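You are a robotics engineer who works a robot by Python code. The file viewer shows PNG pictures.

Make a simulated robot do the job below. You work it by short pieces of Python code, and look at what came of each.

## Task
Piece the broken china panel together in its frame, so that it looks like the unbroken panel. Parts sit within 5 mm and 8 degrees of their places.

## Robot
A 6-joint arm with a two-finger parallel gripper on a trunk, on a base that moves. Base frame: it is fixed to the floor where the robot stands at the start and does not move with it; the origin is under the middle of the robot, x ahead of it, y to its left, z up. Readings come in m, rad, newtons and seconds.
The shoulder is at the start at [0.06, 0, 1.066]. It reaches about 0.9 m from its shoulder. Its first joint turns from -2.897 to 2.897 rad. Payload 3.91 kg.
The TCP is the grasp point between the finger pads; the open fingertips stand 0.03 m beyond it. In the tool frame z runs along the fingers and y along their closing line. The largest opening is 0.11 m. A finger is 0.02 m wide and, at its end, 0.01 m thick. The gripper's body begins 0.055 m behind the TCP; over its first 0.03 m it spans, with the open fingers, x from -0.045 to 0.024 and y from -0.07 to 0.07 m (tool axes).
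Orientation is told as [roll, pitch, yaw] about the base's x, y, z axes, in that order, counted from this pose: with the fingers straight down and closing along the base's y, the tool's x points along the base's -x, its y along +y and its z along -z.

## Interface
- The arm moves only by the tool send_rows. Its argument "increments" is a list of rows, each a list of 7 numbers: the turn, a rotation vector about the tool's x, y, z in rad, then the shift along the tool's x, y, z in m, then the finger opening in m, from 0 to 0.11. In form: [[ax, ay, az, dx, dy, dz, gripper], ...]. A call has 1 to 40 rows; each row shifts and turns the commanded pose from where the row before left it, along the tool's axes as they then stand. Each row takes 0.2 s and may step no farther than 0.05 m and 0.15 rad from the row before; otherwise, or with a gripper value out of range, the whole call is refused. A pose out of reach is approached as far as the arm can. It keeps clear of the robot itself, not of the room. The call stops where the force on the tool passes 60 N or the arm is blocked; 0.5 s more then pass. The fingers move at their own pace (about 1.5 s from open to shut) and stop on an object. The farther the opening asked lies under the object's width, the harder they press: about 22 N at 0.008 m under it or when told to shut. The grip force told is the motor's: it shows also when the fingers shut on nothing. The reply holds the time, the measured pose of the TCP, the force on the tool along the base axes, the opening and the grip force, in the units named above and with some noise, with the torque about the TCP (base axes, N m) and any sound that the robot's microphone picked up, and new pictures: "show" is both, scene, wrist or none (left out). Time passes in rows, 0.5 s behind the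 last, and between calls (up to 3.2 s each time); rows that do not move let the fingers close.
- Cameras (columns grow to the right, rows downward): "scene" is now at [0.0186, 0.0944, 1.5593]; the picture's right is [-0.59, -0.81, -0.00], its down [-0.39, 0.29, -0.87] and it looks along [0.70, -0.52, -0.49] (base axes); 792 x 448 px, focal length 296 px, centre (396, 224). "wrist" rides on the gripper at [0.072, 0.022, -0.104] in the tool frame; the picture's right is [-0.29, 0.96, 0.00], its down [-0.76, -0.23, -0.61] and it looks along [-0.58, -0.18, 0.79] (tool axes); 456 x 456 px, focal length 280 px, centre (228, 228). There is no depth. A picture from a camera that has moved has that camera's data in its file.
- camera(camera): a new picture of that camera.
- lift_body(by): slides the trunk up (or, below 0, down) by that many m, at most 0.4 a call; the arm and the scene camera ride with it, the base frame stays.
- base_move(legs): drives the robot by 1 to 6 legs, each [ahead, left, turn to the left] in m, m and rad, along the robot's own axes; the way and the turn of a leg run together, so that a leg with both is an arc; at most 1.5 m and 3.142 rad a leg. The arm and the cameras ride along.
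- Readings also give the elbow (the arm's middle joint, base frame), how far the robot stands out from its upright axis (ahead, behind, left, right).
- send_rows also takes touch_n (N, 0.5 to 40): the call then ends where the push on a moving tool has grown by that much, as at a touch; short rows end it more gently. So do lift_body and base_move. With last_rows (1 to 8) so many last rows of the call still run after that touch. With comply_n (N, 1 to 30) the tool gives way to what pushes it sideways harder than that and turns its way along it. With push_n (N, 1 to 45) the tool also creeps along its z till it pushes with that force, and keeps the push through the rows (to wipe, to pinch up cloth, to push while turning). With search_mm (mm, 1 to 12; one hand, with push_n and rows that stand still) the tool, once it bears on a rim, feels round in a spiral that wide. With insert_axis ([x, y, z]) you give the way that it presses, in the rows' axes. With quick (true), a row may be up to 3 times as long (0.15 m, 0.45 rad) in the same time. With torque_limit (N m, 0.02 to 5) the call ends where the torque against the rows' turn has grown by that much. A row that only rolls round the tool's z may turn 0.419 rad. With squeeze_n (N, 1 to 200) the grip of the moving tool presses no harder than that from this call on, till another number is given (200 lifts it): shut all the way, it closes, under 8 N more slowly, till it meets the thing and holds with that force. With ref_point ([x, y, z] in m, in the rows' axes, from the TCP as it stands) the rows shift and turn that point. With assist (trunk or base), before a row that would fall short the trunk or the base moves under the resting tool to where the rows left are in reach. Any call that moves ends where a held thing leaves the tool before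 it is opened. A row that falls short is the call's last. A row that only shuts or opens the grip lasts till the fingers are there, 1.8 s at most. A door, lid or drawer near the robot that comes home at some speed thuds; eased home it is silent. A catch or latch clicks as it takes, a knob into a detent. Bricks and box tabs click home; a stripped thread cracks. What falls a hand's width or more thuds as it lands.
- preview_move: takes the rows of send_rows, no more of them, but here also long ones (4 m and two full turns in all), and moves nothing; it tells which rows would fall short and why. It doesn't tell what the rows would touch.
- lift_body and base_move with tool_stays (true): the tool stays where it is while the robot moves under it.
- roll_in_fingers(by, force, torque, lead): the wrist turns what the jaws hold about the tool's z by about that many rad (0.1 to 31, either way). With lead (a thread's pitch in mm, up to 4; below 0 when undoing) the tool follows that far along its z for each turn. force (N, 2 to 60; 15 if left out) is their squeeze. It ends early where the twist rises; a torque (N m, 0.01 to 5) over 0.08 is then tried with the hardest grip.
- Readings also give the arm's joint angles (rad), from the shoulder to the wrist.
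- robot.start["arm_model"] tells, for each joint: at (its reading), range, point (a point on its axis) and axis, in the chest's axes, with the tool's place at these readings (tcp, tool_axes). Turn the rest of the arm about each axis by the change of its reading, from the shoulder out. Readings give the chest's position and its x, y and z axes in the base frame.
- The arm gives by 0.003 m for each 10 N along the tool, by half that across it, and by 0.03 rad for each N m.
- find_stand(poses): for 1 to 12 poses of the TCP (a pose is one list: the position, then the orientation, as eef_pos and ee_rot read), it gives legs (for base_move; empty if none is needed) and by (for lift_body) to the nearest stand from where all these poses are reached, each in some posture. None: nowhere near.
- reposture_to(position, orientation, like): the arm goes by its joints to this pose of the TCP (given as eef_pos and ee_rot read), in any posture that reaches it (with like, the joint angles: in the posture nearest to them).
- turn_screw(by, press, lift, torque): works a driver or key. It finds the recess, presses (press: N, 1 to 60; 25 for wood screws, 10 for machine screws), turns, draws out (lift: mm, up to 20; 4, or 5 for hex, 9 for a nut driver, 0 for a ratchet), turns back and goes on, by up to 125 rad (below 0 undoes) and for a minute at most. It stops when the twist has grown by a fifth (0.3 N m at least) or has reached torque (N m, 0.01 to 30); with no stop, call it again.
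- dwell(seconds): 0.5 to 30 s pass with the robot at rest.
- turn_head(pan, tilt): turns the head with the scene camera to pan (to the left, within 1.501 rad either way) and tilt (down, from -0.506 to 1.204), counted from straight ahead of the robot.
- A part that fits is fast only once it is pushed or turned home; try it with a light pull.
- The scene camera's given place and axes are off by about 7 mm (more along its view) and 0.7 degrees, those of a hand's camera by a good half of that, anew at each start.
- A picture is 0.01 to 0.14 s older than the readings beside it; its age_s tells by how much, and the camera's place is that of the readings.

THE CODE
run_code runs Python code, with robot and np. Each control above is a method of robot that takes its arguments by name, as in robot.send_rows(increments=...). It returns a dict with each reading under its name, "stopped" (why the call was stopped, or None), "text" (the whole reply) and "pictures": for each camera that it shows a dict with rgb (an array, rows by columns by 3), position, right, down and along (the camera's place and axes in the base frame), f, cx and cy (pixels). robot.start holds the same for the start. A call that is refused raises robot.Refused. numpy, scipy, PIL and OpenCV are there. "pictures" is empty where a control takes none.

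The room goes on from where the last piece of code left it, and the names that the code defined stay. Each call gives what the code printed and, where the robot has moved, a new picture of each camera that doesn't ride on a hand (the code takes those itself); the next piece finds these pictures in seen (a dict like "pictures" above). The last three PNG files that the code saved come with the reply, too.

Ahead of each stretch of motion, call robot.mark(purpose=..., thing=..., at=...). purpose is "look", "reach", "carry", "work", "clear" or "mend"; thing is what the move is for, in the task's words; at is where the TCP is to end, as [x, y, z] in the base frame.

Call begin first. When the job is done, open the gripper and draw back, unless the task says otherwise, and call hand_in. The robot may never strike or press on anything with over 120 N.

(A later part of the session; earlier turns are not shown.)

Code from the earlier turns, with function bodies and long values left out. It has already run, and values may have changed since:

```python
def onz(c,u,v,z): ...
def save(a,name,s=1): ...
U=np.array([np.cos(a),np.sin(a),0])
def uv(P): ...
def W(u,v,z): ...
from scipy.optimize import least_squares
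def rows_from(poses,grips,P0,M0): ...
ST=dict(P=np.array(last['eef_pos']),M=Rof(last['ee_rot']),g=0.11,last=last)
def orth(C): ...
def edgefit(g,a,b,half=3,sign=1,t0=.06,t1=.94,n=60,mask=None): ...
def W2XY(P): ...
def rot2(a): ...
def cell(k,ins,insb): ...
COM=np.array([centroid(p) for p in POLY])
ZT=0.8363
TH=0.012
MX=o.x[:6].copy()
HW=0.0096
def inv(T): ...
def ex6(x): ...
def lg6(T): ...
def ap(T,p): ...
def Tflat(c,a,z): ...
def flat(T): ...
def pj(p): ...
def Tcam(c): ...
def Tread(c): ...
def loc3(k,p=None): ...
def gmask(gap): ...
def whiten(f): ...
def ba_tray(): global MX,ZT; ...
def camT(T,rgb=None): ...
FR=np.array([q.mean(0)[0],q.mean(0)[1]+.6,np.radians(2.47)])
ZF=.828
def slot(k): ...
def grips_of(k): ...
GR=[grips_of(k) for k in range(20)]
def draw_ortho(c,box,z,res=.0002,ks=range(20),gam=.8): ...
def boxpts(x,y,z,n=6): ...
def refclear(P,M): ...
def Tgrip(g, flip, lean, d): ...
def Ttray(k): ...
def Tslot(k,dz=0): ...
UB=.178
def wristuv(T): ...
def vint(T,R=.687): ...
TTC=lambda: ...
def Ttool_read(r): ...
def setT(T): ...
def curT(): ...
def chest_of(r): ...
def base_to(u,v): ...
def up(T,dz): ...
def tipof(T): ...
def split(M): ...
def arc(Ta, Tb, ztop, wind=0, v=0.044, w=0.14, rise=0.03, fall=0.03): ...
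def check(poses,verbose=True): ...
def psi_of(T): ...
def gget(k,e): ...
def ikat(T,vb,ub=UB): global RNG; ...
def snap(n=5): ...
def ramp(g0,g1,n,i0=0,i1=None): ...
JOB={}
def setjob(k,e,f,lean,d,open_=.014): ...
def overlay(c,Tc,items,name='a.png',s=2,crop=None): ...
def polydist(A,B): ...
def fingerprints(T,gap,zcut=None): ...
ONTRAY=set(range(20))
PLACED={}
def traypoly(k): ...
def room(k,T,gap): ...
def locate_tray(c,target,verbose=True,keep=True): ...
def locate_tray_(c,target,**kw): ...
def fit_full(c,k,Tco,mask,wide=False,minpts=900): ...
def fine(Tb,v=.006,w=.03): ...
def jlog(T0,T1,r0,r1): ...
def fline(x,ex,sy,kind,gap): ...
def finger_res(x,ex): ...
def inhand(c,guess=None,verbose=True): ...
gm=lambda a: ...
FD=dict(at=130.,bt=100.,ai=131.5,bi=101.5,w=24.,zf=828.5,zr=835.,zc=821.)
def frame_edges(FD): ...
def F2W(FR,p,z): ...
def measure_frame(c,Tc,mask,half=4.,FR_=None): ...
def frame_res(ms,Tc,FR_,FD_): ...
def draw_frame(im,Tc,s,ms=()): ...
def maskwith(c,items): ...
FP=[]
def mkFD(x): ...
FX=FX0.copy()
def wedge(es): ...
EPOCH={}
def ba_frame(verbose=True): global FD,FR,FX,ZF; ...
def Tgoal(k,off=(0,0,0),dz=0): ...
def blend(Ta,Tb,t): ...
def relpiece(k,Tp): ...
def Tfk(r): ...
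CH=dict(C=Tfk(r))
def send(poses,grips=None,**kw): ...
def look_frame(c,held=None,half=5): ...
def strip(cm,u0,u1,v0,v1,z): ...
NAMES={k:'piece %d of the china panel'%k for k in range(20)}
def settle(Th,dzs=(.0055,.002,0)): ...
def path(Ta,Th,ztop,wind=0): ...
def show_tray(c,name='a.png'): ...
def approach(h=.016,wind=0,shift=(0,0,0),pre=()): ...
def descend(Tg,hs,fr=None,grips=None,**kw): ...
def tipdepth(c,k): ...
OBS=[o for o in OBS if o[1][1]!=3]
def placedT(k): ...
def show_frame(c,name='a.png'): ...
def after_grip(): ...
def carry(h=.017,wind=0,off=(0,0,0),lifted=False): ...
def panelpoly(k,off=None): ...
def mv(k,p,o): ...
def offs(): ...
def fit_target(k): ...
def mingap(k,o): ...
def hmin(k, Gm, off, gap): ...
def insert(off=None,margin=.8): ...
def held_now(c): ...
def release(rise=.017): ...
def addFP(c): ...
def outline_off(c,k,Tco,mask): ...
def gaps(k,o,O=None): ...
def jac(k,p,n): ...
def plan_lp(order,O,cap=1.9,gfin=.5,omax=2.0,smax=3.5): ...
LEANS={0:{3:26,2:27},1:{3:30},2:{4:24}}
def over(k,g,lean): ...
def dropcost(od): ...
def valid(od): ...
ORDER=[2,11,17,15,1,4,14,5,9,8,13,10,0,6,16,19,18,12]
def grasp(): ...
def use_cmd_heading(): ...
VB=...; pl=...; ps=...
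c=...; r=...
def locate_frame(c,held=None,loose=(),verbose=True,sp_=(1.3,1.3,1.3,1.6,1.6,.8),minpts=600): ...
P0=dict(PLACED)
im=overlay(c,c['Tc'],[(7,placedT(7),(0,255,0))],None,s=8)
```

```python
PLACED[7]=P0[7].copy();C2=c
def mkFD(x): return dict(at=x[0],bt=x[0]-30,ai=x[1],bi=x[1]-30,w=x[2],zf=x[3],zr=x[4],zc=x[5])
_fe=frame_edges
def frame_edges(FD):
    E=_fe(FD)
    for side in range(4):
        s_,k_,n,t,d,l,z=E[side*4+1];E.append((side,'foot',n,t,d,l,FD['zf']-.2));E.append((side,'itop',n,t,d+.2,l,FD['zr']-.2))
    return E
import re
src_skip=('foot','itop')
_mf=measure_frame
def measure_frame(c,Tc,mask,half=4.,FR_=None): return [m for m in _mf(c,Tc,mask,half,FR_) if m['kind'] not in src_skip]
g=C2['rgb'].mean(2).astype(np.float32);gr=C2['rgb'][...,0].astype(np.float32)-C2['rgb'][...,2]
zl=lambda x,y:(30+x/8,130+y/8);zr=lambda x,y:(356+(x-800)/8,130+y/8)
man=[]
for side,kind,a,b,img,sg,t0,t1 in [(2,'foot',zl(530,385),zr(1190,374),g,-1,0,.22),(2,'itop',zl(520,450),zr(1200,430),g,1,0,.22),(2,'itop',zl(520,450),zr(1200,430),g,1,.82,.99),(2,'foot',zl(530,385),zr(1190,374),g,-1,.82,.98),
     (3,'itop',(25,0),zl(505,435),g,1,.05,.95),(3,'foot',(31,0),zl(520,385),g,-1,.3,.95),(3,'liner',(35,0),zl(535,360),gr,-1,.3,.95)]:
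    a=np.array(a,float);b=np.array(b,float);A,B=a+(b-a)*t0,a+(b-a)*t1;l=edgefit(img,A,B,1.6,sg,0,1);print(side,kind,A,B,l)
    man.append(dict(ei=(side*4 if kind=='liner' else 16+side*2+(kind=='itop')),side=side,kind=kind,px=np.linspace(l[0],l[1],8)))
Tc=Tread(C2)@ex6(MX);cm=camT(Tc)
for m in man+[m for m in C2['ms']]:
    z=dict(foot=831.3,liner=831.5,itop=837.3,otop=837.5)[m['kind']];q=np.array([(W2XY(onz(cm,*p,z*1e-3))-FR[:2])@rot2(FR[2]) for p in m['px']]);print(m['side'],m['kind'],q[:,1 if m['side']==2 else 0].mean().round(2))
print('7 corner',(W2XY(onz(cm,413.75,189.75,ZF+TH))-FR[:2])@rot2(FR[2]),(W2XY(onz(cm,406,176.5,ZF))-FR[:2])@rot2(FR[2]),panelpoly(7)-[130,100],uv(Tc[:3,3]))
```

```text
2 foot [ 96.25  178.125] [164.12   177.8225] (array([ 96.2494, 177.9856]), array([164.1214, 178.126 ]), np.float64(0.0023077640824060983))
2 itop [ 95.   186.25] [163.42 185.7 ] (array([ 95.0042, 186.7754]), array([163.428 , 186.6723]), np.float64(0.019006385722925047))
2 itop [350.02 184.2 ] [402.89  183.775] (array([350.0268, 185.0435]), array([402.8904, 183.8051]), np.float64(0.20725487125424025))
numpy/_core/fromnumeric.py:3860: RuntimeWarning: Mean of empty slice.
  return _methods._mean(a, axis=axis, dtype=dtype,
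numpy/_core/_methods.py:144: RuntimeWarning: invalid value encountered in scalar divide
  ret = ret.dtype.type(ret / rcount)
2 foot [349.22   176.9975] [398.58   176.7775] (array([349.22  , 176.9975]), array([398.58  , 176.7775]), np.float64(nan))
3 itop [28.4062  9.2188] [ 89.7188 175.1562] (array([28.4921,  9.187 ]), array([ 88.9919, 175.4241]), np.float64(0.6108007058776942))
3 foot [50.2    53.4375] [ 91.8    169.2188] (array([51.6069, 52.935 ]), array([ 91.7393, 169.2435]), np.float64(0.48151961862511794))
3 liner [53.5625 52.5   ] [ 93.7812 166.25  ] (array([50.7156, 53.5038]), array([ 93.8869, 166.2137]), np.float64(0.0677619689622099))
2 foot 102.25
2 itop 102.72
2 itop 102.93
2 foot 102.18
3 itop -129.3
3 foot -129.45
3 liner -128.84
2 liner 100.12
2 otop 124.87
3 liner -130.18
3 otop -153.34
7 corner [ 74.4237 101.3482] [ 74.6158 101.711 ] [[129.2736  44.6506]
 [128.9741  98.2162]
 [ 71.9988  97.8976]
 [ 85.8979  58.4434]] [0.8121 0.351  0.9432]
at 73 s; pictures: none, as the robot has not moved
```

```python
def mkFD(x): return dict(at=x[0],bt=x[6],ai=x[1],bi=x[1]-30,w=x[2],zf=x[3],zr=x[4],zc=x[5])
FX=np.r_[FX[:6],99.5];FX0=np.array([129.5,131,24,832,837.5,820.,99.5]);FXS=np.array([1.5,1,1,2,2,2.,1.5])
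KW=dict(liner=.35,inner=1,otop=1,obot=1,foot=.5,itop=.5)
def wms(ms,Tc,fr,fd): return wedge([e*KW[m['kind']] for m,e in zip(ms,frame_res(ms,Tc,fr,fd))])
def ba_frame(verbose=True):
    global FR,FD,FX,ZF
    n=len(FP);TR=[Tread(p['c'])@ex6(MX) for p in FP];keys=sorted({key for p in FP for key,f in p['obs'] if key[0]!='tray'});Ls=[[whiten(f) for key,f in p['obs']] for p in FP];B=10
    def res(x):
        fr=FR+x[:3]*[1,1,1e-3];fd=mkFD(x[3:B]);e=[(x[3:B]-FX0)/FXS]
        def Tk(key):
            if key[0]=='tray': return Ttray(key[1])
            s=EPOCH[key]+x[B+6*n+3*keys.index(key):][:3]*[1,1,1e-3];return Tflat(s[:2],s[2],fd['zf']*1e-3+TH)
        for j,p in enumerate(FP):
            d=x[B+6*j:B+6+6*j];Tc=TR[j]@ex6(d);e+=[np.r_[d[:3],TR[j][:3,:3]@d[3:]]/[1,1,1,1.5,1.5,.8],wms(p['ms'],Tc,fr,fd)]
            for (key,f),L in zip(p['obs'],Ls[j]): e.append(L@lg6(inv(f['T'])@inv(Tc)@Tk(key)))
            for key,P,px in p.get('pts',()): e.append((pj(ap(inv(Tc)@Tk(key),P))-px)/.5)
            if 'floor' in p: e.append([((Tc@p['floor'])[2,3]*1e3-12-fd['zf'])/.3])
        return np.concatenate(e)
    o=least_squares(res,np.r_[0,0,0,FX,np.zeros(6*n+3*len(keys))]);sd=np.sqrt(np.diag(np.linalg.inv(o.jac.T@o.jac)))
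    FR=FR+o.x[:3]*[1,1,1e-3];FX=o.x[3:B].copy();FD=mkFD(FX);ZF=FD['zf']*1e-3
    for i,key in enumerate(keys): EPOCH[key]=EPOCH[key]+o.x[B+6*n+3*i:][:3]*[1,1,1e-3]
    print('FR',FR[:2].round(2),np.degrees(FR[2]).round(3),'dims',FX.round(2),'sd',sd[:B].round(2),'cost',round(o.cost,1))
    for j,p in enumerate(FP):
        d=o.x[B+6*j:B+6+6*j];p['Tc']=TR[j]@ex6(d)
        if verbose: print(j,np.r_[d[:3],uv(TR[j][:3,:3]@d[3:])].round(1),[(m['side'],m['kind'],round(float(e.mean()),2)) for m,e in zip(p['ms'],frame_res(p['ms'],p['Tc'],FR,FD))])
P7=cell(7,.45,.45);P7=P7[np.argmin(P7[:,0])];P7=loc3(7,[P7])[0]
FP.append(dict(c=C2,ms=[m for m in C2['ms'] if m['kind']=='otop']+[man[0],man[1]],obs=[],pts=[(('p',7,0),P7,np.array([413.75,189.75])),(('p',7,0),P7+[0,0,TH],np.array([406,176.5]))]))
ba_frame()
K3=[k for k in EPOCH if k[1]==3][0];PLACED[7]=EPOCH[('p',7,0)].copy();PLACED[3]=EPOCH[K3].copy();print(offs())
print(relpiece(2,FP[-1]['Tc']@C2['held'][1]))
```

```text
FR [-265.26 -777.26] 2.5 dims [129.92 130.98  23.55 832.27 837.47 820.49  98.94] sd [0.31 0.27 0.56 0.22 0.18 0.14 0.37 0.4  0.67 0.43] cost 46.3
0 [-0.4 -0.1 -0.3 -0.5  1.3  0.2] [(0, 'liner', -0.46), (0, 'otop', -0.02), (1, 'liner', 0.11), (1, 'otop', 0.06), (3, 'liner', 0.08), (3, 'otop', -0.0), (2, 'otop', -0.13), (2, 'inner', 0.28), (0, 'inner', 0.07)]
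1 [ 0.5 -0.3  0.8 -0.9  1.2 -0.2] [(1, 'liner', -0.02), (1, 'otop', -0.01), (2, 'inner', -0.07), (2, 'obot', 0.01)]
2 [ 0.3 -0.1  0.3  0.   1.  -0.6] [(1, 'liner', -0.03), (1, 'otop', -0.0), (2, 'inner', -0.02), (2, 'obot', 0.03)]
3 [-0.   0.3 -0.5 -0.1  0.9 -0.6] [(1, 'liner', -0.07), (1, 'otop', 0.0), (2, 'inner', 0.03), (2, 'obot', -0.04)]
4 [ 0.2  0.3 -0.2 -0.3  1.1 -0.6] [(1, 'liner', -0.06), (1, 'otop', -0.03), (2, 'inner', -0.03), (2, 'obot', -0.01)]
5 [-0.2 -0.1  0.1 -0.2  0.9  0.2] [(0, 'liner', 0.29), (0, 'otop', -0.03), (1, 'liner', -0.04), (1, 'otop', 0.01)]
6 [-0.1  0.  -0.   0.7  1.5  0. ] [(0, 'liner', 0.16), (0, 'otop', -0.01), (1, 'liner', 0.03), (1, 'otop', -0.01)]
7 [-0.3 -0.1 -0.1  0.8  1.4 -0. ] [(2, 'otop', 0.26), (3, 'otop', -0.01), (2, 'foot', 0.42), (2, 'itop', -0.94)]
{7: array([-0.2736, -0.4371,  0.0756]), 3: array([-0.134 ,  0.2693, -0.0515])}
[-0.8971 -1.0367  0.0759 10.3751]
at 73 s; pictures: none, as the robot has not moved
```

```python
BIAS=np.array([0.,1.1,-.2])
def locate_frame(c,held=None,loose=(),verbose=True,sp_=(1.,1.,1.,1.2,1.2,.6),minpts=1100,hfix=None):
    T0=Tread(c)@ex6(MX);T0[:3,3]+=W(*BIAS)*1e-3;items=[]
    if held is not None:
        c['held']=(held,inv(TTC())@inv(JOB['Gm']));items=[c['held']]
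    m0=maskwith(c,items);Tc=T0;d=np.zeros(6);obs=[]
    Rw=T0[:3,:3];SP=np.array(sp_)
    for it,half in enumerate((5,2.5)):
        obs=[]
        for k in PLACED:
            Tco=inv(Tc)@placedT(k)
            if Tco[2,3]<.05: continue
            f=fit_full(c,k,Tco,m0,minpts=800 if k in loose else minpts)
            if f is not None and f['rms']<.085 and (np.abs(lg6(inv(Tco)@f['T'])[3:5]).max()<(4.5 if k in loose or f['frac']>.6 else 2.5)): obs.append(f)
            elif f is not None and it: print('  poor fit',k,round(f['frac'],2),round(f['rms'],3),lg6(inv(Tco)@f['T']).round(1))
        m1=maskwith(c,items+[(k,inv(Tc)@placedT(k)) for k in PLACED]);Ls=[whiten(f) for f in obs]
        ms=measure_frame(c,Tc,m1,half=half)
        es=frame_res(ms,Tc,FR,FD);ms=[dict(m,px=m['px'][np.abs(e-np.median(e))<(1.5,.8)[it]]) for m,e in zip(ms,es)];ms=[m for m in ms if len(m['px'])>=4]
        def res(x):
            Tc=T0@ex6(x[:6]);e=[np.r_[x[:3],Rw@x[3:6]]/SP,wms(ms,Tc,FR,FD)]
            if hfix is not None: e.append([(relpiece(held,Tc@c['held'][1])[3]-hfix)/.25])
            for j,(f,L) in enumerate(zip(obs,Ls)):
                k=f['k'];s=x[6+3*j:9+3*j];z=s/([6,6,100] if k in loose else [.3,.3,6]);n2=z@z+1e-9
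                e.append(z*np.sqrt(6*np.log1p(n2/6)/n2));e.append(L@lg6(inv(f['T'])@inv(Tc)@Tflat(PLACED[k][:2]+s[:2],PLACED[k][2]+s[2]*1e-3,ZF+TH)))
            return np.concatenate(e)
        o=least_squares(res,np.r_[d,np.zeros(3*len(obs))]);d=o.x[:6];Tc=T0@ex6(d)
    c['Tc']=Tc;c['Tt']=Tc@inv(TTC());c['ms']=ms;c['obs']=obs
    for j,f in enumerate(obs):
        k=f['k'];s=o.x[6+3*j:9+3*j];big=k in loose or np.hypot(*s[:2])>.6
        PLACED[k]=PLACED[k]+s*[1,1,1e-3]*(1 if big else .7)
        if verbose: print('  placed',k,'frac %.2f rms %.3f'%(f['frac'],f['rms']),'off',relpiece(k,placedT(k))[:3].round(2),'change',s.round(1),'free tilt/z',lg6(inv(placedT(k))@Tc@f['T'])[[0,1,5]].round(1))
    if verbose: print('  cam corr',np.r_[d[:3],uv(Rw@d[3:])].round(2),'edges',[(m['side'],m['kind'],len(m['px']),round(float(e.mean()),1)) for m,e in zip(ms,frame_res(ms,Tc,FR,FD))],'cost %.1f'%o.cost)
    if held is not None:
        Cv=np.linalg.inv(o.jac.T@o.jac)[:6,:6];H=c['held'][1];b=relpiece(held,Tc@H);J=np.array([relpiece(held,T0@ex6(d+e*.1)@H)-b for e in np.eye(6)]).T/.1
        print('  HELD x,y,deg,h',b.round(2),'sd',np.sqrt(np.diag(J@Cv@J.T)).round(2))
    return Tc
c=C2;locate_frame(c,2,minpts=2000);setT(c['Tt']);Tg=Tgoal(2,(.2,-1.2,0))@JOB['Gm'];h0=(ST['P'][2]-Tg[2,3])*1e3;hm=hmin(2,JOB['Gm'],(0,0,0),.075);print(h0,hm)
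robot.mark(purpose='carry',thing=NAMES[2],at=Tg[:3,3].tolist())
r=descend(Tg,[h0-1.5,7,5,3.5,2.6,1.8,1,.2,-.6,-1.4],[.4,.85],touch_n=2.5)
c=snap();locate_frame(c,2,minpts=2000);show_frame(c);ST['c']=c;print('slip',held_now(c)[1].round(2))
print('tips over floor',((ap(c['Tt'],[(sx*HW,sy*.037,.03) for sx in (1,-1) for sy in (1,-1)])[:,2]-ZF)*1e3).round(2))
```

```text
cam corr [-0.4  -0.99 -0.34  1.97 -0.71  1.27] edges [(2, 'liner', 23, 0.3), (2, 'otop', 53, -0.1), (3, 'liner', 19, -1.7), (3, 'otop', 33, 0.3)] cost 16.5
  HELD x,y,deg,h [-0.02 -2.21  0.11 11.47] sd [0.23 0.57 0.05 0.39]
11.462699800496189 1.9652346818120838
  [9 rows 2.3s] dq [ -0.  12.   4.   0. -20.  -5.] ej [ 0.2  0.2  1.  -0.1  4.   2.9] tip err rad/tan/z [-1.2 -0.2  0.1] gap 0.068 F [0.6, -1.3, 0.6] stopped in row 9: the force on the tool changed by as much a
  cam corr [ 0.3   0.16  0.28  0.39  0.55 -0.61] edges [(2, 'liner', 19, 0.0), (2, 'otop', 85, -0.0), (3, 'liner', 32, 0.4), (3, 'otop', 30, -0.1)] cost 2.6
  HELD x,y,deg,h [-0.45 -0.23  0.05  1.22] sd [0.24 0.6  0.05 0.37]
slip [-3.1  -0.01 -0.08]
tips over floor [ 5.77  5.65 13.6  13.48]
at 75 s; pictures: scene, a.png
```

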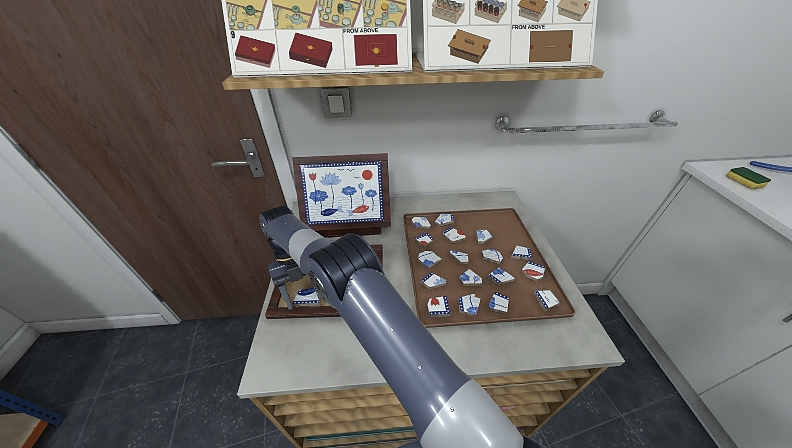

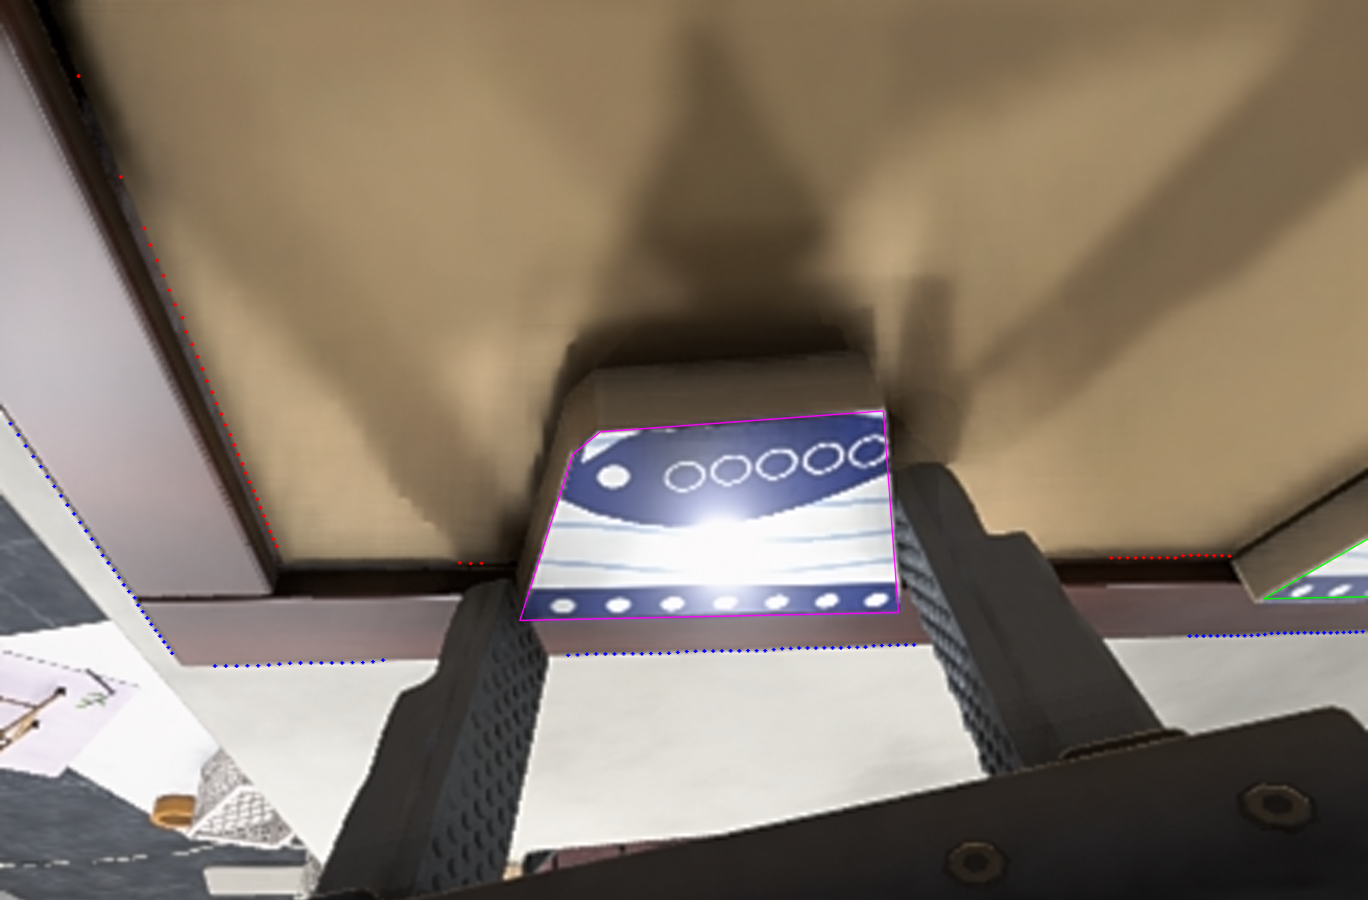

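```python
def nudge(off,dz=0.,look=True,guard=6):
    k=JOB['k'];c=ST['c'];setT(c['Tt']);T0=curT();Tg=Tgoal(k,off)@JOB['Gm'];cur=c['Tt']@inv(JOB['Gm'])
    s=flat(cur);Tl=Tflat(s[0],s[1],s[2]);Tn=up(Tgoal(k,off),s[2]-ZF-TH+dz*1e-3);Tg=Tn@inv(Tl)@T0   # flat move only
    L=np.linalg.norm(Tg[:3,3]-T0[:3,3])*1e3;n=3 if L<3 else 4
    robot.mark(purpose='carry',thing=NAMES[k],at=Tg[:3,3].tolist())
    r=send([blend(T0,Tg,t) for t in ((.3,.75,1) if n==3 else (.2,.55,.87,1))]+[(Tg[:3,3],Tg[:3,:3])],touch_n=guard)
    c=snap();locate_frame(c,k);show_frame(c);ST['c']=c;o=relpiece(k,c['Tt']@inv(JOB['Gm']));print('now',o.round(2),'gaps',mingap(k,o[:3]),'slip',held_now(c)[1].round(1));return r,o
r,o=nudge((.4,.5,0),.3)
if abs(o[0]-.4)<.6 and abs(o[1]-.5)<.8: release()
```

```text
[4 rows 0.9s] dq [-0. -6.  9. -0. -9. -5.] ej [ 0.   3.5 -7.4  0.5  8.8  4.6] tip err rad/tan/z [-0.3  0.1  0.5] gap 0.068 F [-0.9, -0.1, -0.6] None
  cam corr [ 0.73 -0.02 -0.49 -0.94  0.73 -0.91] edges [(2, 'liner', 14, 1.5), (2, 'otop', 84, -0.2), (3, 'liner', 18, 0.1), (3, 'otop', 29, -0.0)] cost 11.6
  HELD x,y,deg,h [-0.78  1.62  0.07  0.96] sd [0.25 0.59 0.05 0.37]
now [-0.78  1.62  0.07  0.96] gaps {-1: -0.4} slip [-3.1 -0.  -0.1]
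at 76 s; pictures: scene, a.png
```

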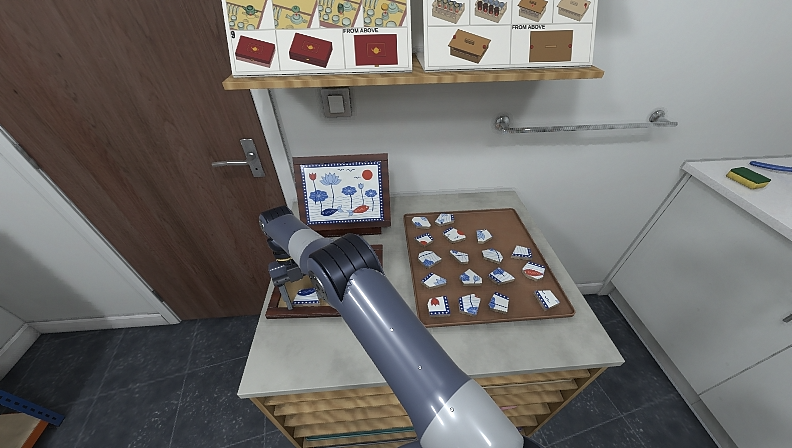

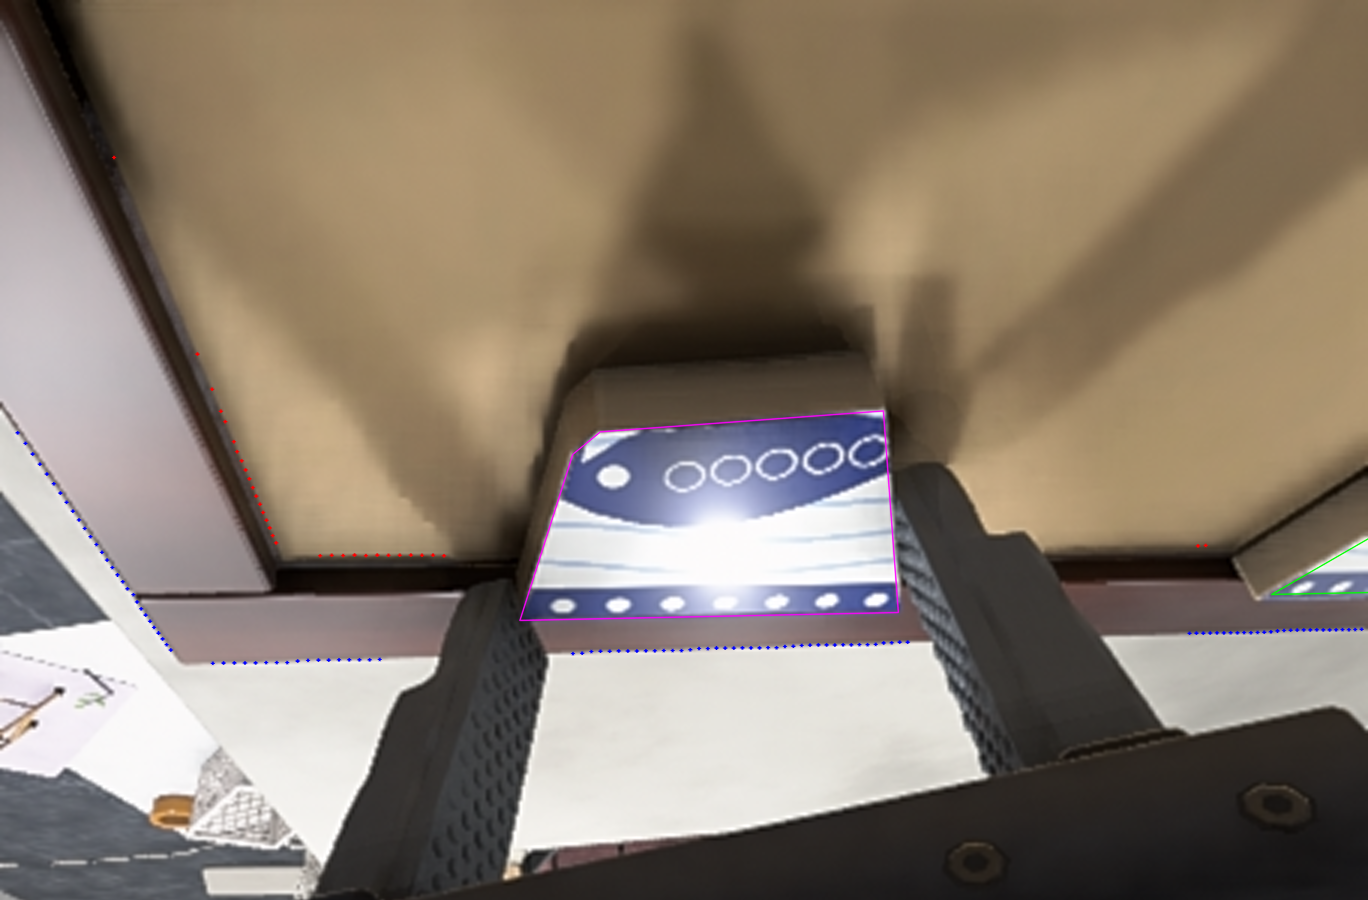

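```python
src_skip=('foot','itop','liner');KW['liner']=.1
c=ST['c'];locate_frame(c,2,minpts=2000);locate_frame(c,2,minpts=2000,hfix=1.6)
im=overlay(c,c['Tc'],[(7,placedT(7),(0,255,0))],None,s=10);draw_frame(im,c['Tc'],10,c['ms'])
save(np.hstack([im[150*10:230*10,35*10:115*10],im[150*10:230*10,376*10:]]),'b.png')
```

```text
cam corr [ 0.21  0.04 -0.09  0.64  0.19 -0.22] edges [(2, 'otop', 85, -0.0), (3, 'otop', 30, -0.0)] cost 1.3
  HELD x,y,deg,h [-0.29  0.06  0.08  1.72] sd [0.32 0.74 0.05 0.46]
  cam corr [ 0.22  0.02 -0.09  0.5   0.26 -0.3 ] edges [(2, 'otop', 84, -0.0), (3, 'otop', 30, -0.0)] cost 1.4
  HELD x,y,deg,h [-0.36  0.21  0.08  1.63] sd [0.18 0.4  0.05 0.22]
at 76 s; pictures: b.png
```

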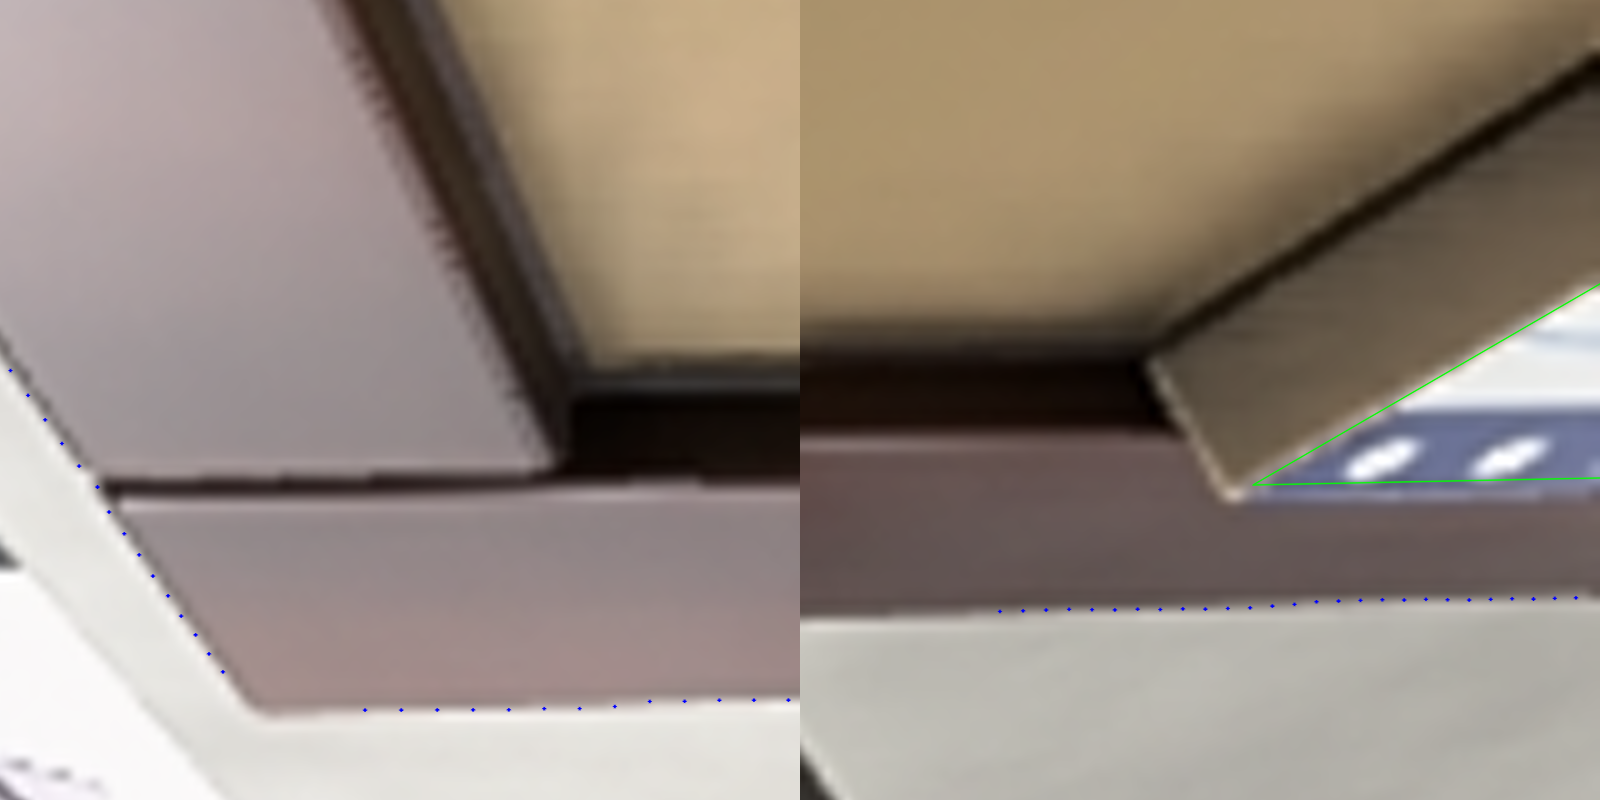

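```python
r,o=nudge((.5,1.1,0),0,guard=4)
if not r['stopped']: release()
```

```text
[4 rows 1.0s] dq [ -0.  -9.  19.  -1. -15.  -7.] ej [-1.   3.8 -6.5 -1.9  7.5 -0.4] tip err rad/tan/z [-0.4  0.1 -0.1] gap 0.068 F [0.3, -0.6, -0.4] None
  cam corr [ 0.13  0.05 -0.62 -0.13  0.35  0.12] edges [(2, 'otop', 85, -0.0), (3, 'otop', 27, -0.0)] cost 1.6
  HELD x,y,deg,h [ 0.22  1.68 -0.35  1.2 ] sd [0.32 0.74 0.05 0.46]
now [ 0.22  1.68 -0.35  1.2 ] gaps {-1: -0.6} slip [-2.7 -0.  -0.1]
  [4 rows 1.5s] dq [  1. -30.   7.   2.  17.   3.] ej [-1.   1.7 -4.5 -0.3  6.7  0.9] tip err rad/tan/z [-0.4  0.5  0.6] gap 0.0751 F [-0.6, -0.7, 0.4] None
  placed 2 frac 1.00 rms 0.077 off [ 0.83  1.31 -0.59] change [ 0.6 -0.3 -4.2] free tilt/z [ 3.3 -0.5 -1. ]
  cam corr [ 0.49  0.19 -0.25  0.92 -0.61 -0.66] edges [(2, 'otop', 100, -0.0), (3, 'otop', 31, -0.0)] cost 2.6
PLACED 2 [ 0.83  1.31 -0.59] gaps {-1: -0.4}
at 78 s; pictures: scene, a.png
```

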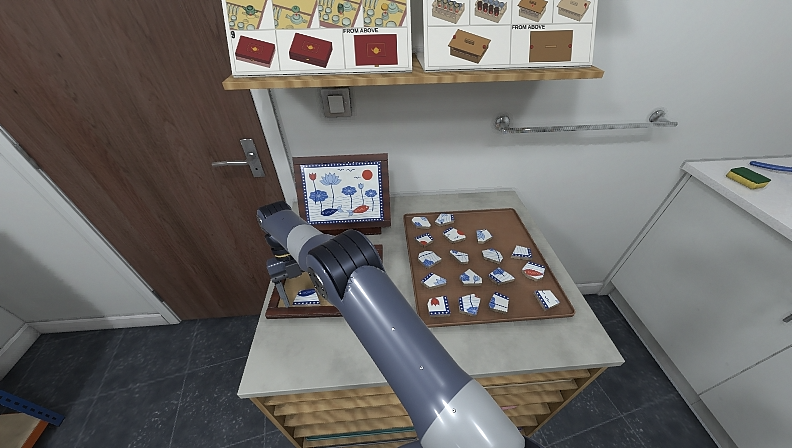

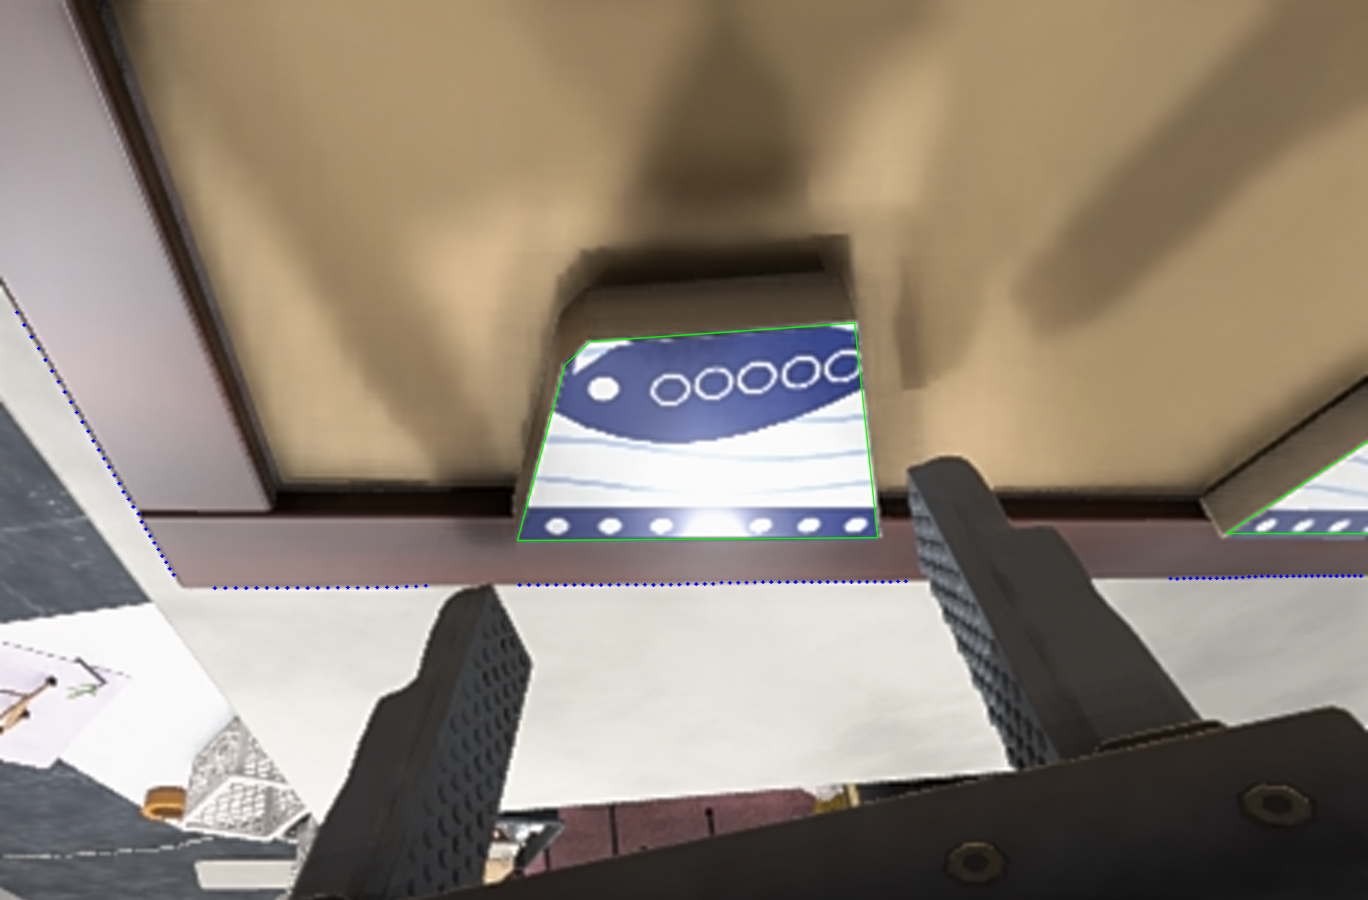

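```python
addFP(ST['c']);ORDER.remove(2)
VC=.095
def options(k,done,ontray,vpick,vplace):
    out=[];keep=set(ONTRAY);ONTRAY.clear();ONTRAY.update(ontray)
    gs=[g for g in GR[k] if g['edge'] in LEANS[k]] if k in LEANS else [g for g in GR[k] if (g['vertex'] or g['slope']<5.5) and g['score']>min(1.2,GR[k][0]['score']-.1) and g['L']>15]
    for g in gs:
        sg=np.sign((Ttray(k)[:3,:3]@np.r_[g['t'],0])@U);ok=None
        for lean in (0,3,5,7,9,12,24,26,28,30,32):
            d=.0045 if lean==0 else min(.0072,.0045+lean*.00015);G=Tgrip(g,1,sg*lean,d)
            rr=[np.linalg.norm(wristuv(T)-[UB+.06,v,1.066]) for T,v in ((Ttray(k)@G,vpick),(up(Tslot(k)@G,.02),vplace))]
            if max(rr)<.6865: ok=(sg*lean,d);break
        if ok is None: continue
        rm=room(k,Ttray(k)@G,g['w']*1e-3+.011);rmin=min(min(r_[0],r_[3]) for r_ in rm)
        for f in (1,-1):
            G=Tgrip(g,f,*ok);qa,_=ikat(Ttray(k)@G,vpick);qb,_=ikat(Tslot(k)@G,vplace)
            if max(abs(qa[6]),abs(qb[6]))>2.9: continue
            if min(refclear(T[:3,3],T[:3,:3]) for T in (Ttray(k)@G,Tslot(k)@G))<.015: continue
            cp=(W2XY(ap(Tslot(k)@G,[.045,.015,0]))-FR[:2])@rot2(FR[2])+[130,100]
            seen_=sum(np.linalg.norm(COM[j]-cp)<62 for j in done)
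            pen=-.25*g['score']+.6*bool(over(k,g,ok[0])&done)+.04*abs(ok[0])+max(0,3-rmin)*1.0-.3*min(seen_,3)
            out.append(dict(k=k,e=g['edge'],f=f,lean=ok[0],d=ok[1],ja=qa[6],jb=qb[6],pen=pen,room=rmin,drop=bool(over(k,g,ok[0])&done),seen=seen_,sc=g['score']))
    return out if ONTRAY.update(keep) or True else None
def plan_grips(order,j7):
    done=set(PLACED);ont=set(ONTRAY);keep=set(ONTRAY);best=[(0,j7,[])];i6=order.index(6) if 6 in order else -1
    for i,k in enumerate(order):
        op=options(k,done,ont,VB if i<=i6 else VC,VB if i<i6 else VC);done.add(k);ont.discard(k)
        best=[min(((c_+max(0,abs(j-o['ja'])-1.2)*.6+max(0,abs(o['ja']-o['jb'])-1.2)*.6+o['pen'],o['jb'],p+[o]) for c_,j,p in best),key=lambda t:t[0]) for o in op]
        if not best: print('no option',k);break
    ONTRAY.clear();ONTRAY.update(keep);return min(best,key=lambda t:t[0])
cost,_,GP=plan_grips(ORDER,ST['last']['joint angles'][6])
for o in GP: print({a:(round(float(b),4) if isinstance(b,float) else b) for a,b in o.items()})
```

```text
{'k': 11, 'e': 2, 'f': 1, 'lean': 0.0, 'd': 0.0045, 'ja': 0.18, 'jb': 2.76, 'pen': -0.4951, 'room': 10.0, 'drop': False, 'seen': np.int64(0), 'sc': 1.9804}
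{'k': 17, 'e': 2, 'f': 1, 'lean': -0.0, 'd': 0.0045, 'ja': 2.27, 'jb': -0.37, 'pen': -0.5391, 'room': 8.1, 'drop': True, 'seen': np.int64(1), 'sc': 3.3564}
{'k': 15, 'e': 5, 'f': 1, 'lean': 0.0, 'd': 0.0045, 'ja': 0.31, 'jb': -2.27, 'pen': -0.6289, 'room': 14.1, 'drop': True, 'seen': np.int64(2), 'sc': 2.5157}
{'k': 1, 'e': 3, 'f': -1, 'lean': 30.0, 'd': 0.0072, 'ja': -2.42, 'jb': -0.36, 'pen': 3.4297, 'room': 0.5, 'drop': True, 'seen': np.int64(1), 'sc': 2.2811}
{'k': 4, 'e': 3, 'f': 1, 'lean': 0.0, 'd': 0.0045, 'ja': -0.65, 'jb': 0.1, 'pen': -0.3479, 'room': 13.1, 'drop': False, 'seen': np.int64(1), 'sc': 0.1915}
{'k': 14, 'e': 4, 'f': -1, 'lean': -0.0, 'd': 0.0045, 'ja': -1.07, 'jb': 0.64, 'pen': -0.7419, 'room': 16.5, 'drop': False, 'seen': np.int64(1), 'sc': 1.7677}
{'k': 5, 'e': 1, 'f': -1, 'lean': -3.0, 'd': 0.0049, 'ja': -1.03, 'jb': 0.19, 'pen': -0.3076, 'room': 26.4, 'drop': True, 'seen': np.int64(1), 'sc': 2.9103}
{'k': 9, 'e': 3, 'f': -1, 'lean': -0.0, 'd': 0.0045, 'ja': -1.3, 'jb': 0.89, 'pen': -0.4787, 'room': 19.5, 'drop': True, 'seen': np.int64(2), 'sc': 1.9149}
{'k': 8, 'e': 2, 'f': -1, 'lean': -0.0, 'd': 0.0045, 'ja': -1.36, 'jb': 1.33, 'pen': -1.3483, 'room': 7.4, 'drop': True, 'seen': np.int64(3), 'sc': 4.1933}
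{'k': 13, 'e': 1, 'f': -1, 'lean': -0.0, 'd': 0.0045, 'ja': -0.83, 'jb': -0.77, 'pen': -1.4949, 'room': 32.0, 'drop': True, 'seen': np.int64(3), 'sc': 4.7795}
{'k': 10, 'e': 4, 'f': -1, 'lean': -0.0, 'd': 0.0045, 'ja': -0.43, 'jb': 0.45, 'pen': -1.3415, 'room': 58.2, 'drop': True, 'seen': np.int64(3), 'sc': 4.166}
{'k': 0, 'e': 3, 'f': 1, 'lean': 24.0, 'd': 0.0072, 'ja': 0.81, 'jb': -0.47, 'pen': -0.5677, 'room': 10.8, 'drop': True, 'seen': np.int64(5), 'sc': 4.9108}
{'k': 6, 'e': 4, 'f': 1, 'lean': 5.0, 'd': 0.0052, 'ja': -0.12, 'jb': 2.5, 'pen': -0.2574, 'room': 108.9, 'drop': True, 'seen': np.int64(0), 'sc': 4.2295}
{'k': 16, 'e': 1, 'f': -1, 'lean': 0.0, 'd': 0.0045, 'ja': 2.77, 'jb': 0.38, 'pen': -0.9663, 'room': 10.7, 'drop': False, 'seen': np.int64(2), 'sc': 1.465}
{'k': 19, 'e': 0, 'f': 1, 'lean': 0.0, 'd': 0.0045, 'ja': -0.93, 'jb': 1.87, 'pen': -0.0174, 'room': 14.8, 'drop': True, 'seen': np.int64(1), 'sc': 1.2697}
{'k': 18, 'e': 0, 'f': -1, 'lean': 0.0, 'd': 0.0045, 'ja': 1.35, 'jb': 0.28, 'pen': -0.2936, 'room': 7.2, 'drop': True, 'seen': np.int64(3), 'sc': -0.0254}
{'k': 12, 'e': 1, 'f': -1, 'lean': -0.0, 'd': 0.0045, 'ja': -1.17, 'jb': 0.15, 'pen': -1.3361, 'room': 22.0, 'drop': True, 'seen': np.int64(4), 'sc': 4.1443}
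at 78 s; pictures: none, as the robot has not moved
```

```python
G=Tgrip(gget(1,3),-1,30,.0072)
for op in (.007,.009,.011): print(op,room(1,Ttray(1)@G,gget(1,3)['w']*1e-3+op))
O=offs();O[2]=np.array([.7,.8,-.4])
for od in ([11,17,15,1,4,14,5,9,8,13,10,0,6,16,19,18,12],[1,11,17,15,4,14,5,9,8,13,10,0,6,16,19,18,12],[1,11,15,17,4,14,5,9,8,13,10,0,6,16,19,18,12],[17,15,1,11,4,14,5,9,8,13,10,0,6,16,19,18,12],[17,15,1,4,11,14,5,9,8,13,10,0,6,16,19,18,12],[17,15,1,4,5,11,14,9,8,13,10,0,6,16,19,18,12]):
    f_,pl=plan_lp(od,O,cap=1.8);c_,_,gp=plan_grips(od,ST['last']['joint angles'][6]);print(round(f_,2),round(c_,2),' '.join('%d(%.1f|e%d f%d %.1f>%.1f)'%(k,pl[k][5],o['e'],o['f'],o['ja'],o['jb']) for k,o in zip(od[:8],gp)))
```

```text
0.007 [(30.5, 5, 'rim', 44.1), (37.9, 0, 'rim', 1.7)]
0.009 [(30.5, 5, 'rim', 44.6), (37.4, 0, 'rim', 1.1)]
0.011 [(30.6, 5, 'rim', 45.2), (36.8, 0, 'rim', 0.5)]
-9.17 2.75 11(1.5|e2 f1 0.2>2.8) 17(1.8|e2 f1 2.3>-0.4) 15(1.8|e5 f1 0.3>-2.3) 1(1.3|e3 f-1 -2.4>-0.4) 4(1.3|e3 f1 -0.7>0.1) 14(1.8|e4 f-1 -1.1>0.6) 5(1.8|e1 f-1 -1.0>0.2) 9(1.8|e3 f-1 -1.3>0.9)
-8.28 2.19 1(1.8|e3 f-1 -2.4>-0.4) 11(1.5|e2 f1 0.2>2.8) 17(1.5|e2 f1 2.3>-0.4) 15(1.0|e5 f1 0.3>-2.3) 4(1.3|e3 f1 -0.7>0.1) 14(1.8|e4 f-1 -1.1>0.6) 5(1.8|e1 f-1 -1.0>0.2) 9(1.8|e3 f-1 -1.3>0.9)
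-8.36 3.55 1(1.8|e3 f-1 -2.4>-0.4) 11(1.5|e2 f1 0.2>2.8) 15(1.1|e5 f1 0.3>-2.3) 17(0.9|e3 f1 -2.8>0.8) 4(1.3|e3 f1 -0.7>0.1) 14(1.8|e4 f-1 -1.1>0.6) 5(1.8|e1 f-1 -1.0>0.2) 9(1.8|e3 f-1 -1.3>0.9)
-9.17 3.66 17(1.8|e3 f1 -2.8>0.8) 15(1.8|e5 f1 0.3>-2.3) 1(1.3|e3 f-1 -2.4>-0.4) 11(1.5|e2 f1 0.2>2.8) 4(1.3|e3 f1 -0.7>0.1) 14(1.8|e4 f-1 -1.1>0.6) 5(1.8|e1 f-1 -1.0>0.2) 9(1.8|e3 f-1 -1.3>0.9)
-9.17 3.91 17(1.8|e3 f1 -2.8>0.8) 15(1.8|e5 f1 0.3>-2.3) 1(1.3|e3 f-1 -2.4>-0.4) 4(1.3|e3 f1 -0.7>0.1) 11(1.5|e2 f1 0.2>2.8) 14(1.8|e4 f-1 -1.1>0.6) 5(1.8|e1 f-1 -1.0>0.2) 9(1.8|e3 f-1 -1.3>0.9)
-9.17 3.56 17(1.8|e3 f1 -2.8>0.8) 15(1.8|e5 f1 0.3>-2.3) 1(1.3|e3 f-1 -2.4>-0.4) 4(1.3|e3 f1 -0.7>0.1) 5(1.8|e1 f-1 -1.0>0.2) 11(1.5|e2 f1 0.2>2.8) 14(1.8|e2 f1 -1.0>0.7) 9(1.8|e3 f1 1.8>-2.2)
at 78 s; pictures: none, as the robot has not moved
```

```python
PLACED[2]=np.r_[flat(Tgoal(2,(.7,.9,-.45)))[0],FR[2]+np.radians(-.45)]
def autopath(Th,ztop):
    best=None
    for wind in (0,-1,1):
        ps=path(curT(),Th,ztop,wind)
        if len(ps)<=40 and check(ps,False): return ps
    return None
def approach(h=.015):
    k=JOB['k'];Th=up(Ttray(k)@JOB['G'],h+JOB['d']);use_cmd_heading();ps=autopath(Th,ZT+.042)
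    if ps is None: print('NO PATH');return None
    check(ps);robot.mark(purpose='reach',thing=NAMES[k],at=(Ttray(k)@JOB['G'])[:3,3].tolist())
    r=send(ps,[JOB['open']]*len(ps));c=snap();mv=locate_tray(c,k,verbose=False);show_tray(c);ST['c']=c
    print('  target moved',None if mv is None else mv.round(1),'rms %.3f'%c['ft']['rms'] if 'ft' in c else '','tool vs wanted',lg6(inv(up(Ttray(k)@JOB['G'],h+JOB['d']))@c['Tt']).round(1),'room',room(k,Ttray(k)@JOB['G'],JOB['open']))
    return None if r['stopped'] else mv
def after_grip():
    k=JOB['k'];c=snap();OBS[:]=[o for o in OBS if o[1][1]!=k];mv=locate_tray(c,k,keep=False,verbose=False);ST['c']=c
    if mv is None: print('piece not found in the grip');return False
    JOB['Gm']=inv(Ttray(k))@c['Tt'];JOB['T0']=c['ft']['T'];setT(c['Tt'])
    print('  gripped: moved',mv.round(1),'rms %.3f'%c['ft']['rms'],'tips',tipdepth(c,k),'vs plan',lg6(inv(JOB['G'])@JOB['Gm']).round(1),'width %.1f gap %.1f force %.1f'%(JOB['g']['w'],c['r']['finger_gap']*1e3,c['r']['grip_force']))
    return c['r']['grip_force']>6 and abs(c['r']['finger_gap']*1e3-JOB['g']['w'])<3
def replan(show=True):
    k=JOB['k'];od=[j for j in ORDER if j not in PLACED];assert od[0]==k
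    for gfin in (.45,.3,.15,0,-.2):
        f_,pl=plan_lp(od,offs(),cap=1.8,gfin=gfin)
        if pl: break
    p=pl[k];JOB['fin']=p[:3].copy();JOB['ins']=p[:3]+[p[3],p[4],0];JOB['c']=p[5]
    if show: print('  plan: down at',JOB['ins'].round(2),'room %.2f'%p[5],'home',JOB['fin'].round(2),'gfin',gfin,'later rooms',[(j,round(float(pl[j][5]),1)) for j in od[1:] if pl[j][5]<1.75])
def carry():
    k=JOB['k'];ONTRAY.discard(k);replan(False);Th=Tgoal(k,JOB['ins'],.0165)@JOB['Gm'];use_cmd_heading();ps=autopath(Th,ZF+TH+.034)
    if ps is None: print('NO PATH');return False
    check(ps);robot.mark(purpose='carry',thing=NAMES[k],at=(Tgoal(k)@JOB['Gm'])[:3,3].tolist())
    r=send(ps);c=snap();locate_frame(c,k);show_frame(c,'b.png');ST['c']=c;print('  slip',held_now(c)[1].round(2));replan();return not r['stopped']
def fetch(k=None):
    od=[j for j in ORDER if j not in PLACED];o=plan_grips(od,ST['last']['joint angles'][6])[2][0];k=o['k']
    print('PIECE',k,{a:round(float(o[a]),3) for a in ('e','f','lean','d','ja','jb','room')});setjob(k,o['e'],o['f'],o['lean'],o['d'],.011)
    mv=approach()
    if mv is None or np.hypot(*mv[:2])>2.5: print('STOP: look first');return False
    if not grasp(): print('STOP: grip');return False
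    return carry()
fetch()
```

```text
PIECE 11 {'e': 2.0, 'f': 1.0, 'lean': 0.0, 'd': 0.004, 'ja': 0.18, 'jb': 2.76, 'room': 10.0}
rows 36 ikerr 0.0000 j4min 0.46 j6 0.90..1.76 j7 -2.88..0.18 refclear 0.163 wristz 1.11
  [36 rows 8.3s] dq [1115.  -81.  133. -101. -457. 3066.] ej [-1.8 -5.5  9.2 -2.  -4.7  2. ] tip err rad/tan/z [-1.   0.7  0.7] gap 0.0679 F [0.4, -0.2, 0.6] None
  target moved [ 0.  -0.  -0.1] rms 0.043 tool vs wanted [-1.  -1.2  0.7 -1.3 -1.1  0.8] room [(32.4, 10, 'rim', 76.0), (10.0, 15, 'rim', 13.8)]
  [8 rows 2.4s] dq [ -1.  30.  -1.   1. -27.  -0.] ej [-1.4 -0.2 -1.2 -0.2  1.   2.2] tip err rad/tan/z [0.2 0.9 0.5] gap 0.0577 F [0.6, -0.7, -0.2] None
  gripped: moved [ 0.1  0.  -2. ] rms 0.048 tips [5.03 5.09 5.07 5.13] vs plan [-1.   2.1  3.  -0.7  0.3  0.6] width 57.3 gap 57.7 force 10.0
rows 24 ikerr 0.0000 j4min 0.60 j6 1.00..1.31 j7 0.19..2.77 refclear 0.183 wristz 1.11
  [24 rows 6.0s] dq [-1210.  -106.   144.    -4.   -43.  2582.] ej [ 3.5 -0.4  0.9  4.1  1.  -2.4] tip err rad/tan/z [-0.5 -1.3 -0. ] gap 0.0577 F [0.3, 0.3, -1.6] None
  placed 2 frac 0.40 rms 0.026 off [ 0.88  0.98 -0.48] change [ 0.2  0.1 -0.7] free tilt/z [-0.  0.  0.]
  cam corr [ 0.07  0.18 -0.49 -0.17 -0.7  -0.26] edges [(2, 'otop', 29, 0.0), (3, 'inner', 40, -0.0), (3, 'obot', 62, -0.0)] cost 1.9
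  HELD x,y,deg,h [-0.53  0.88  0.09 15.93] sd [0.1  0.24 0.04 0.35]
  slip [0.12 0.04 0.02]
  plan: down at [ 0.33 -0.33  0.  ] room 1.63 home [-0.    0.13 -0.  ] gfin 0.45 later rooms [(1, 1.3), (4, 1.3), (10, 1.3), (18, 1.3)]
at 95 s; pictures: scene, a.png, b.png
```

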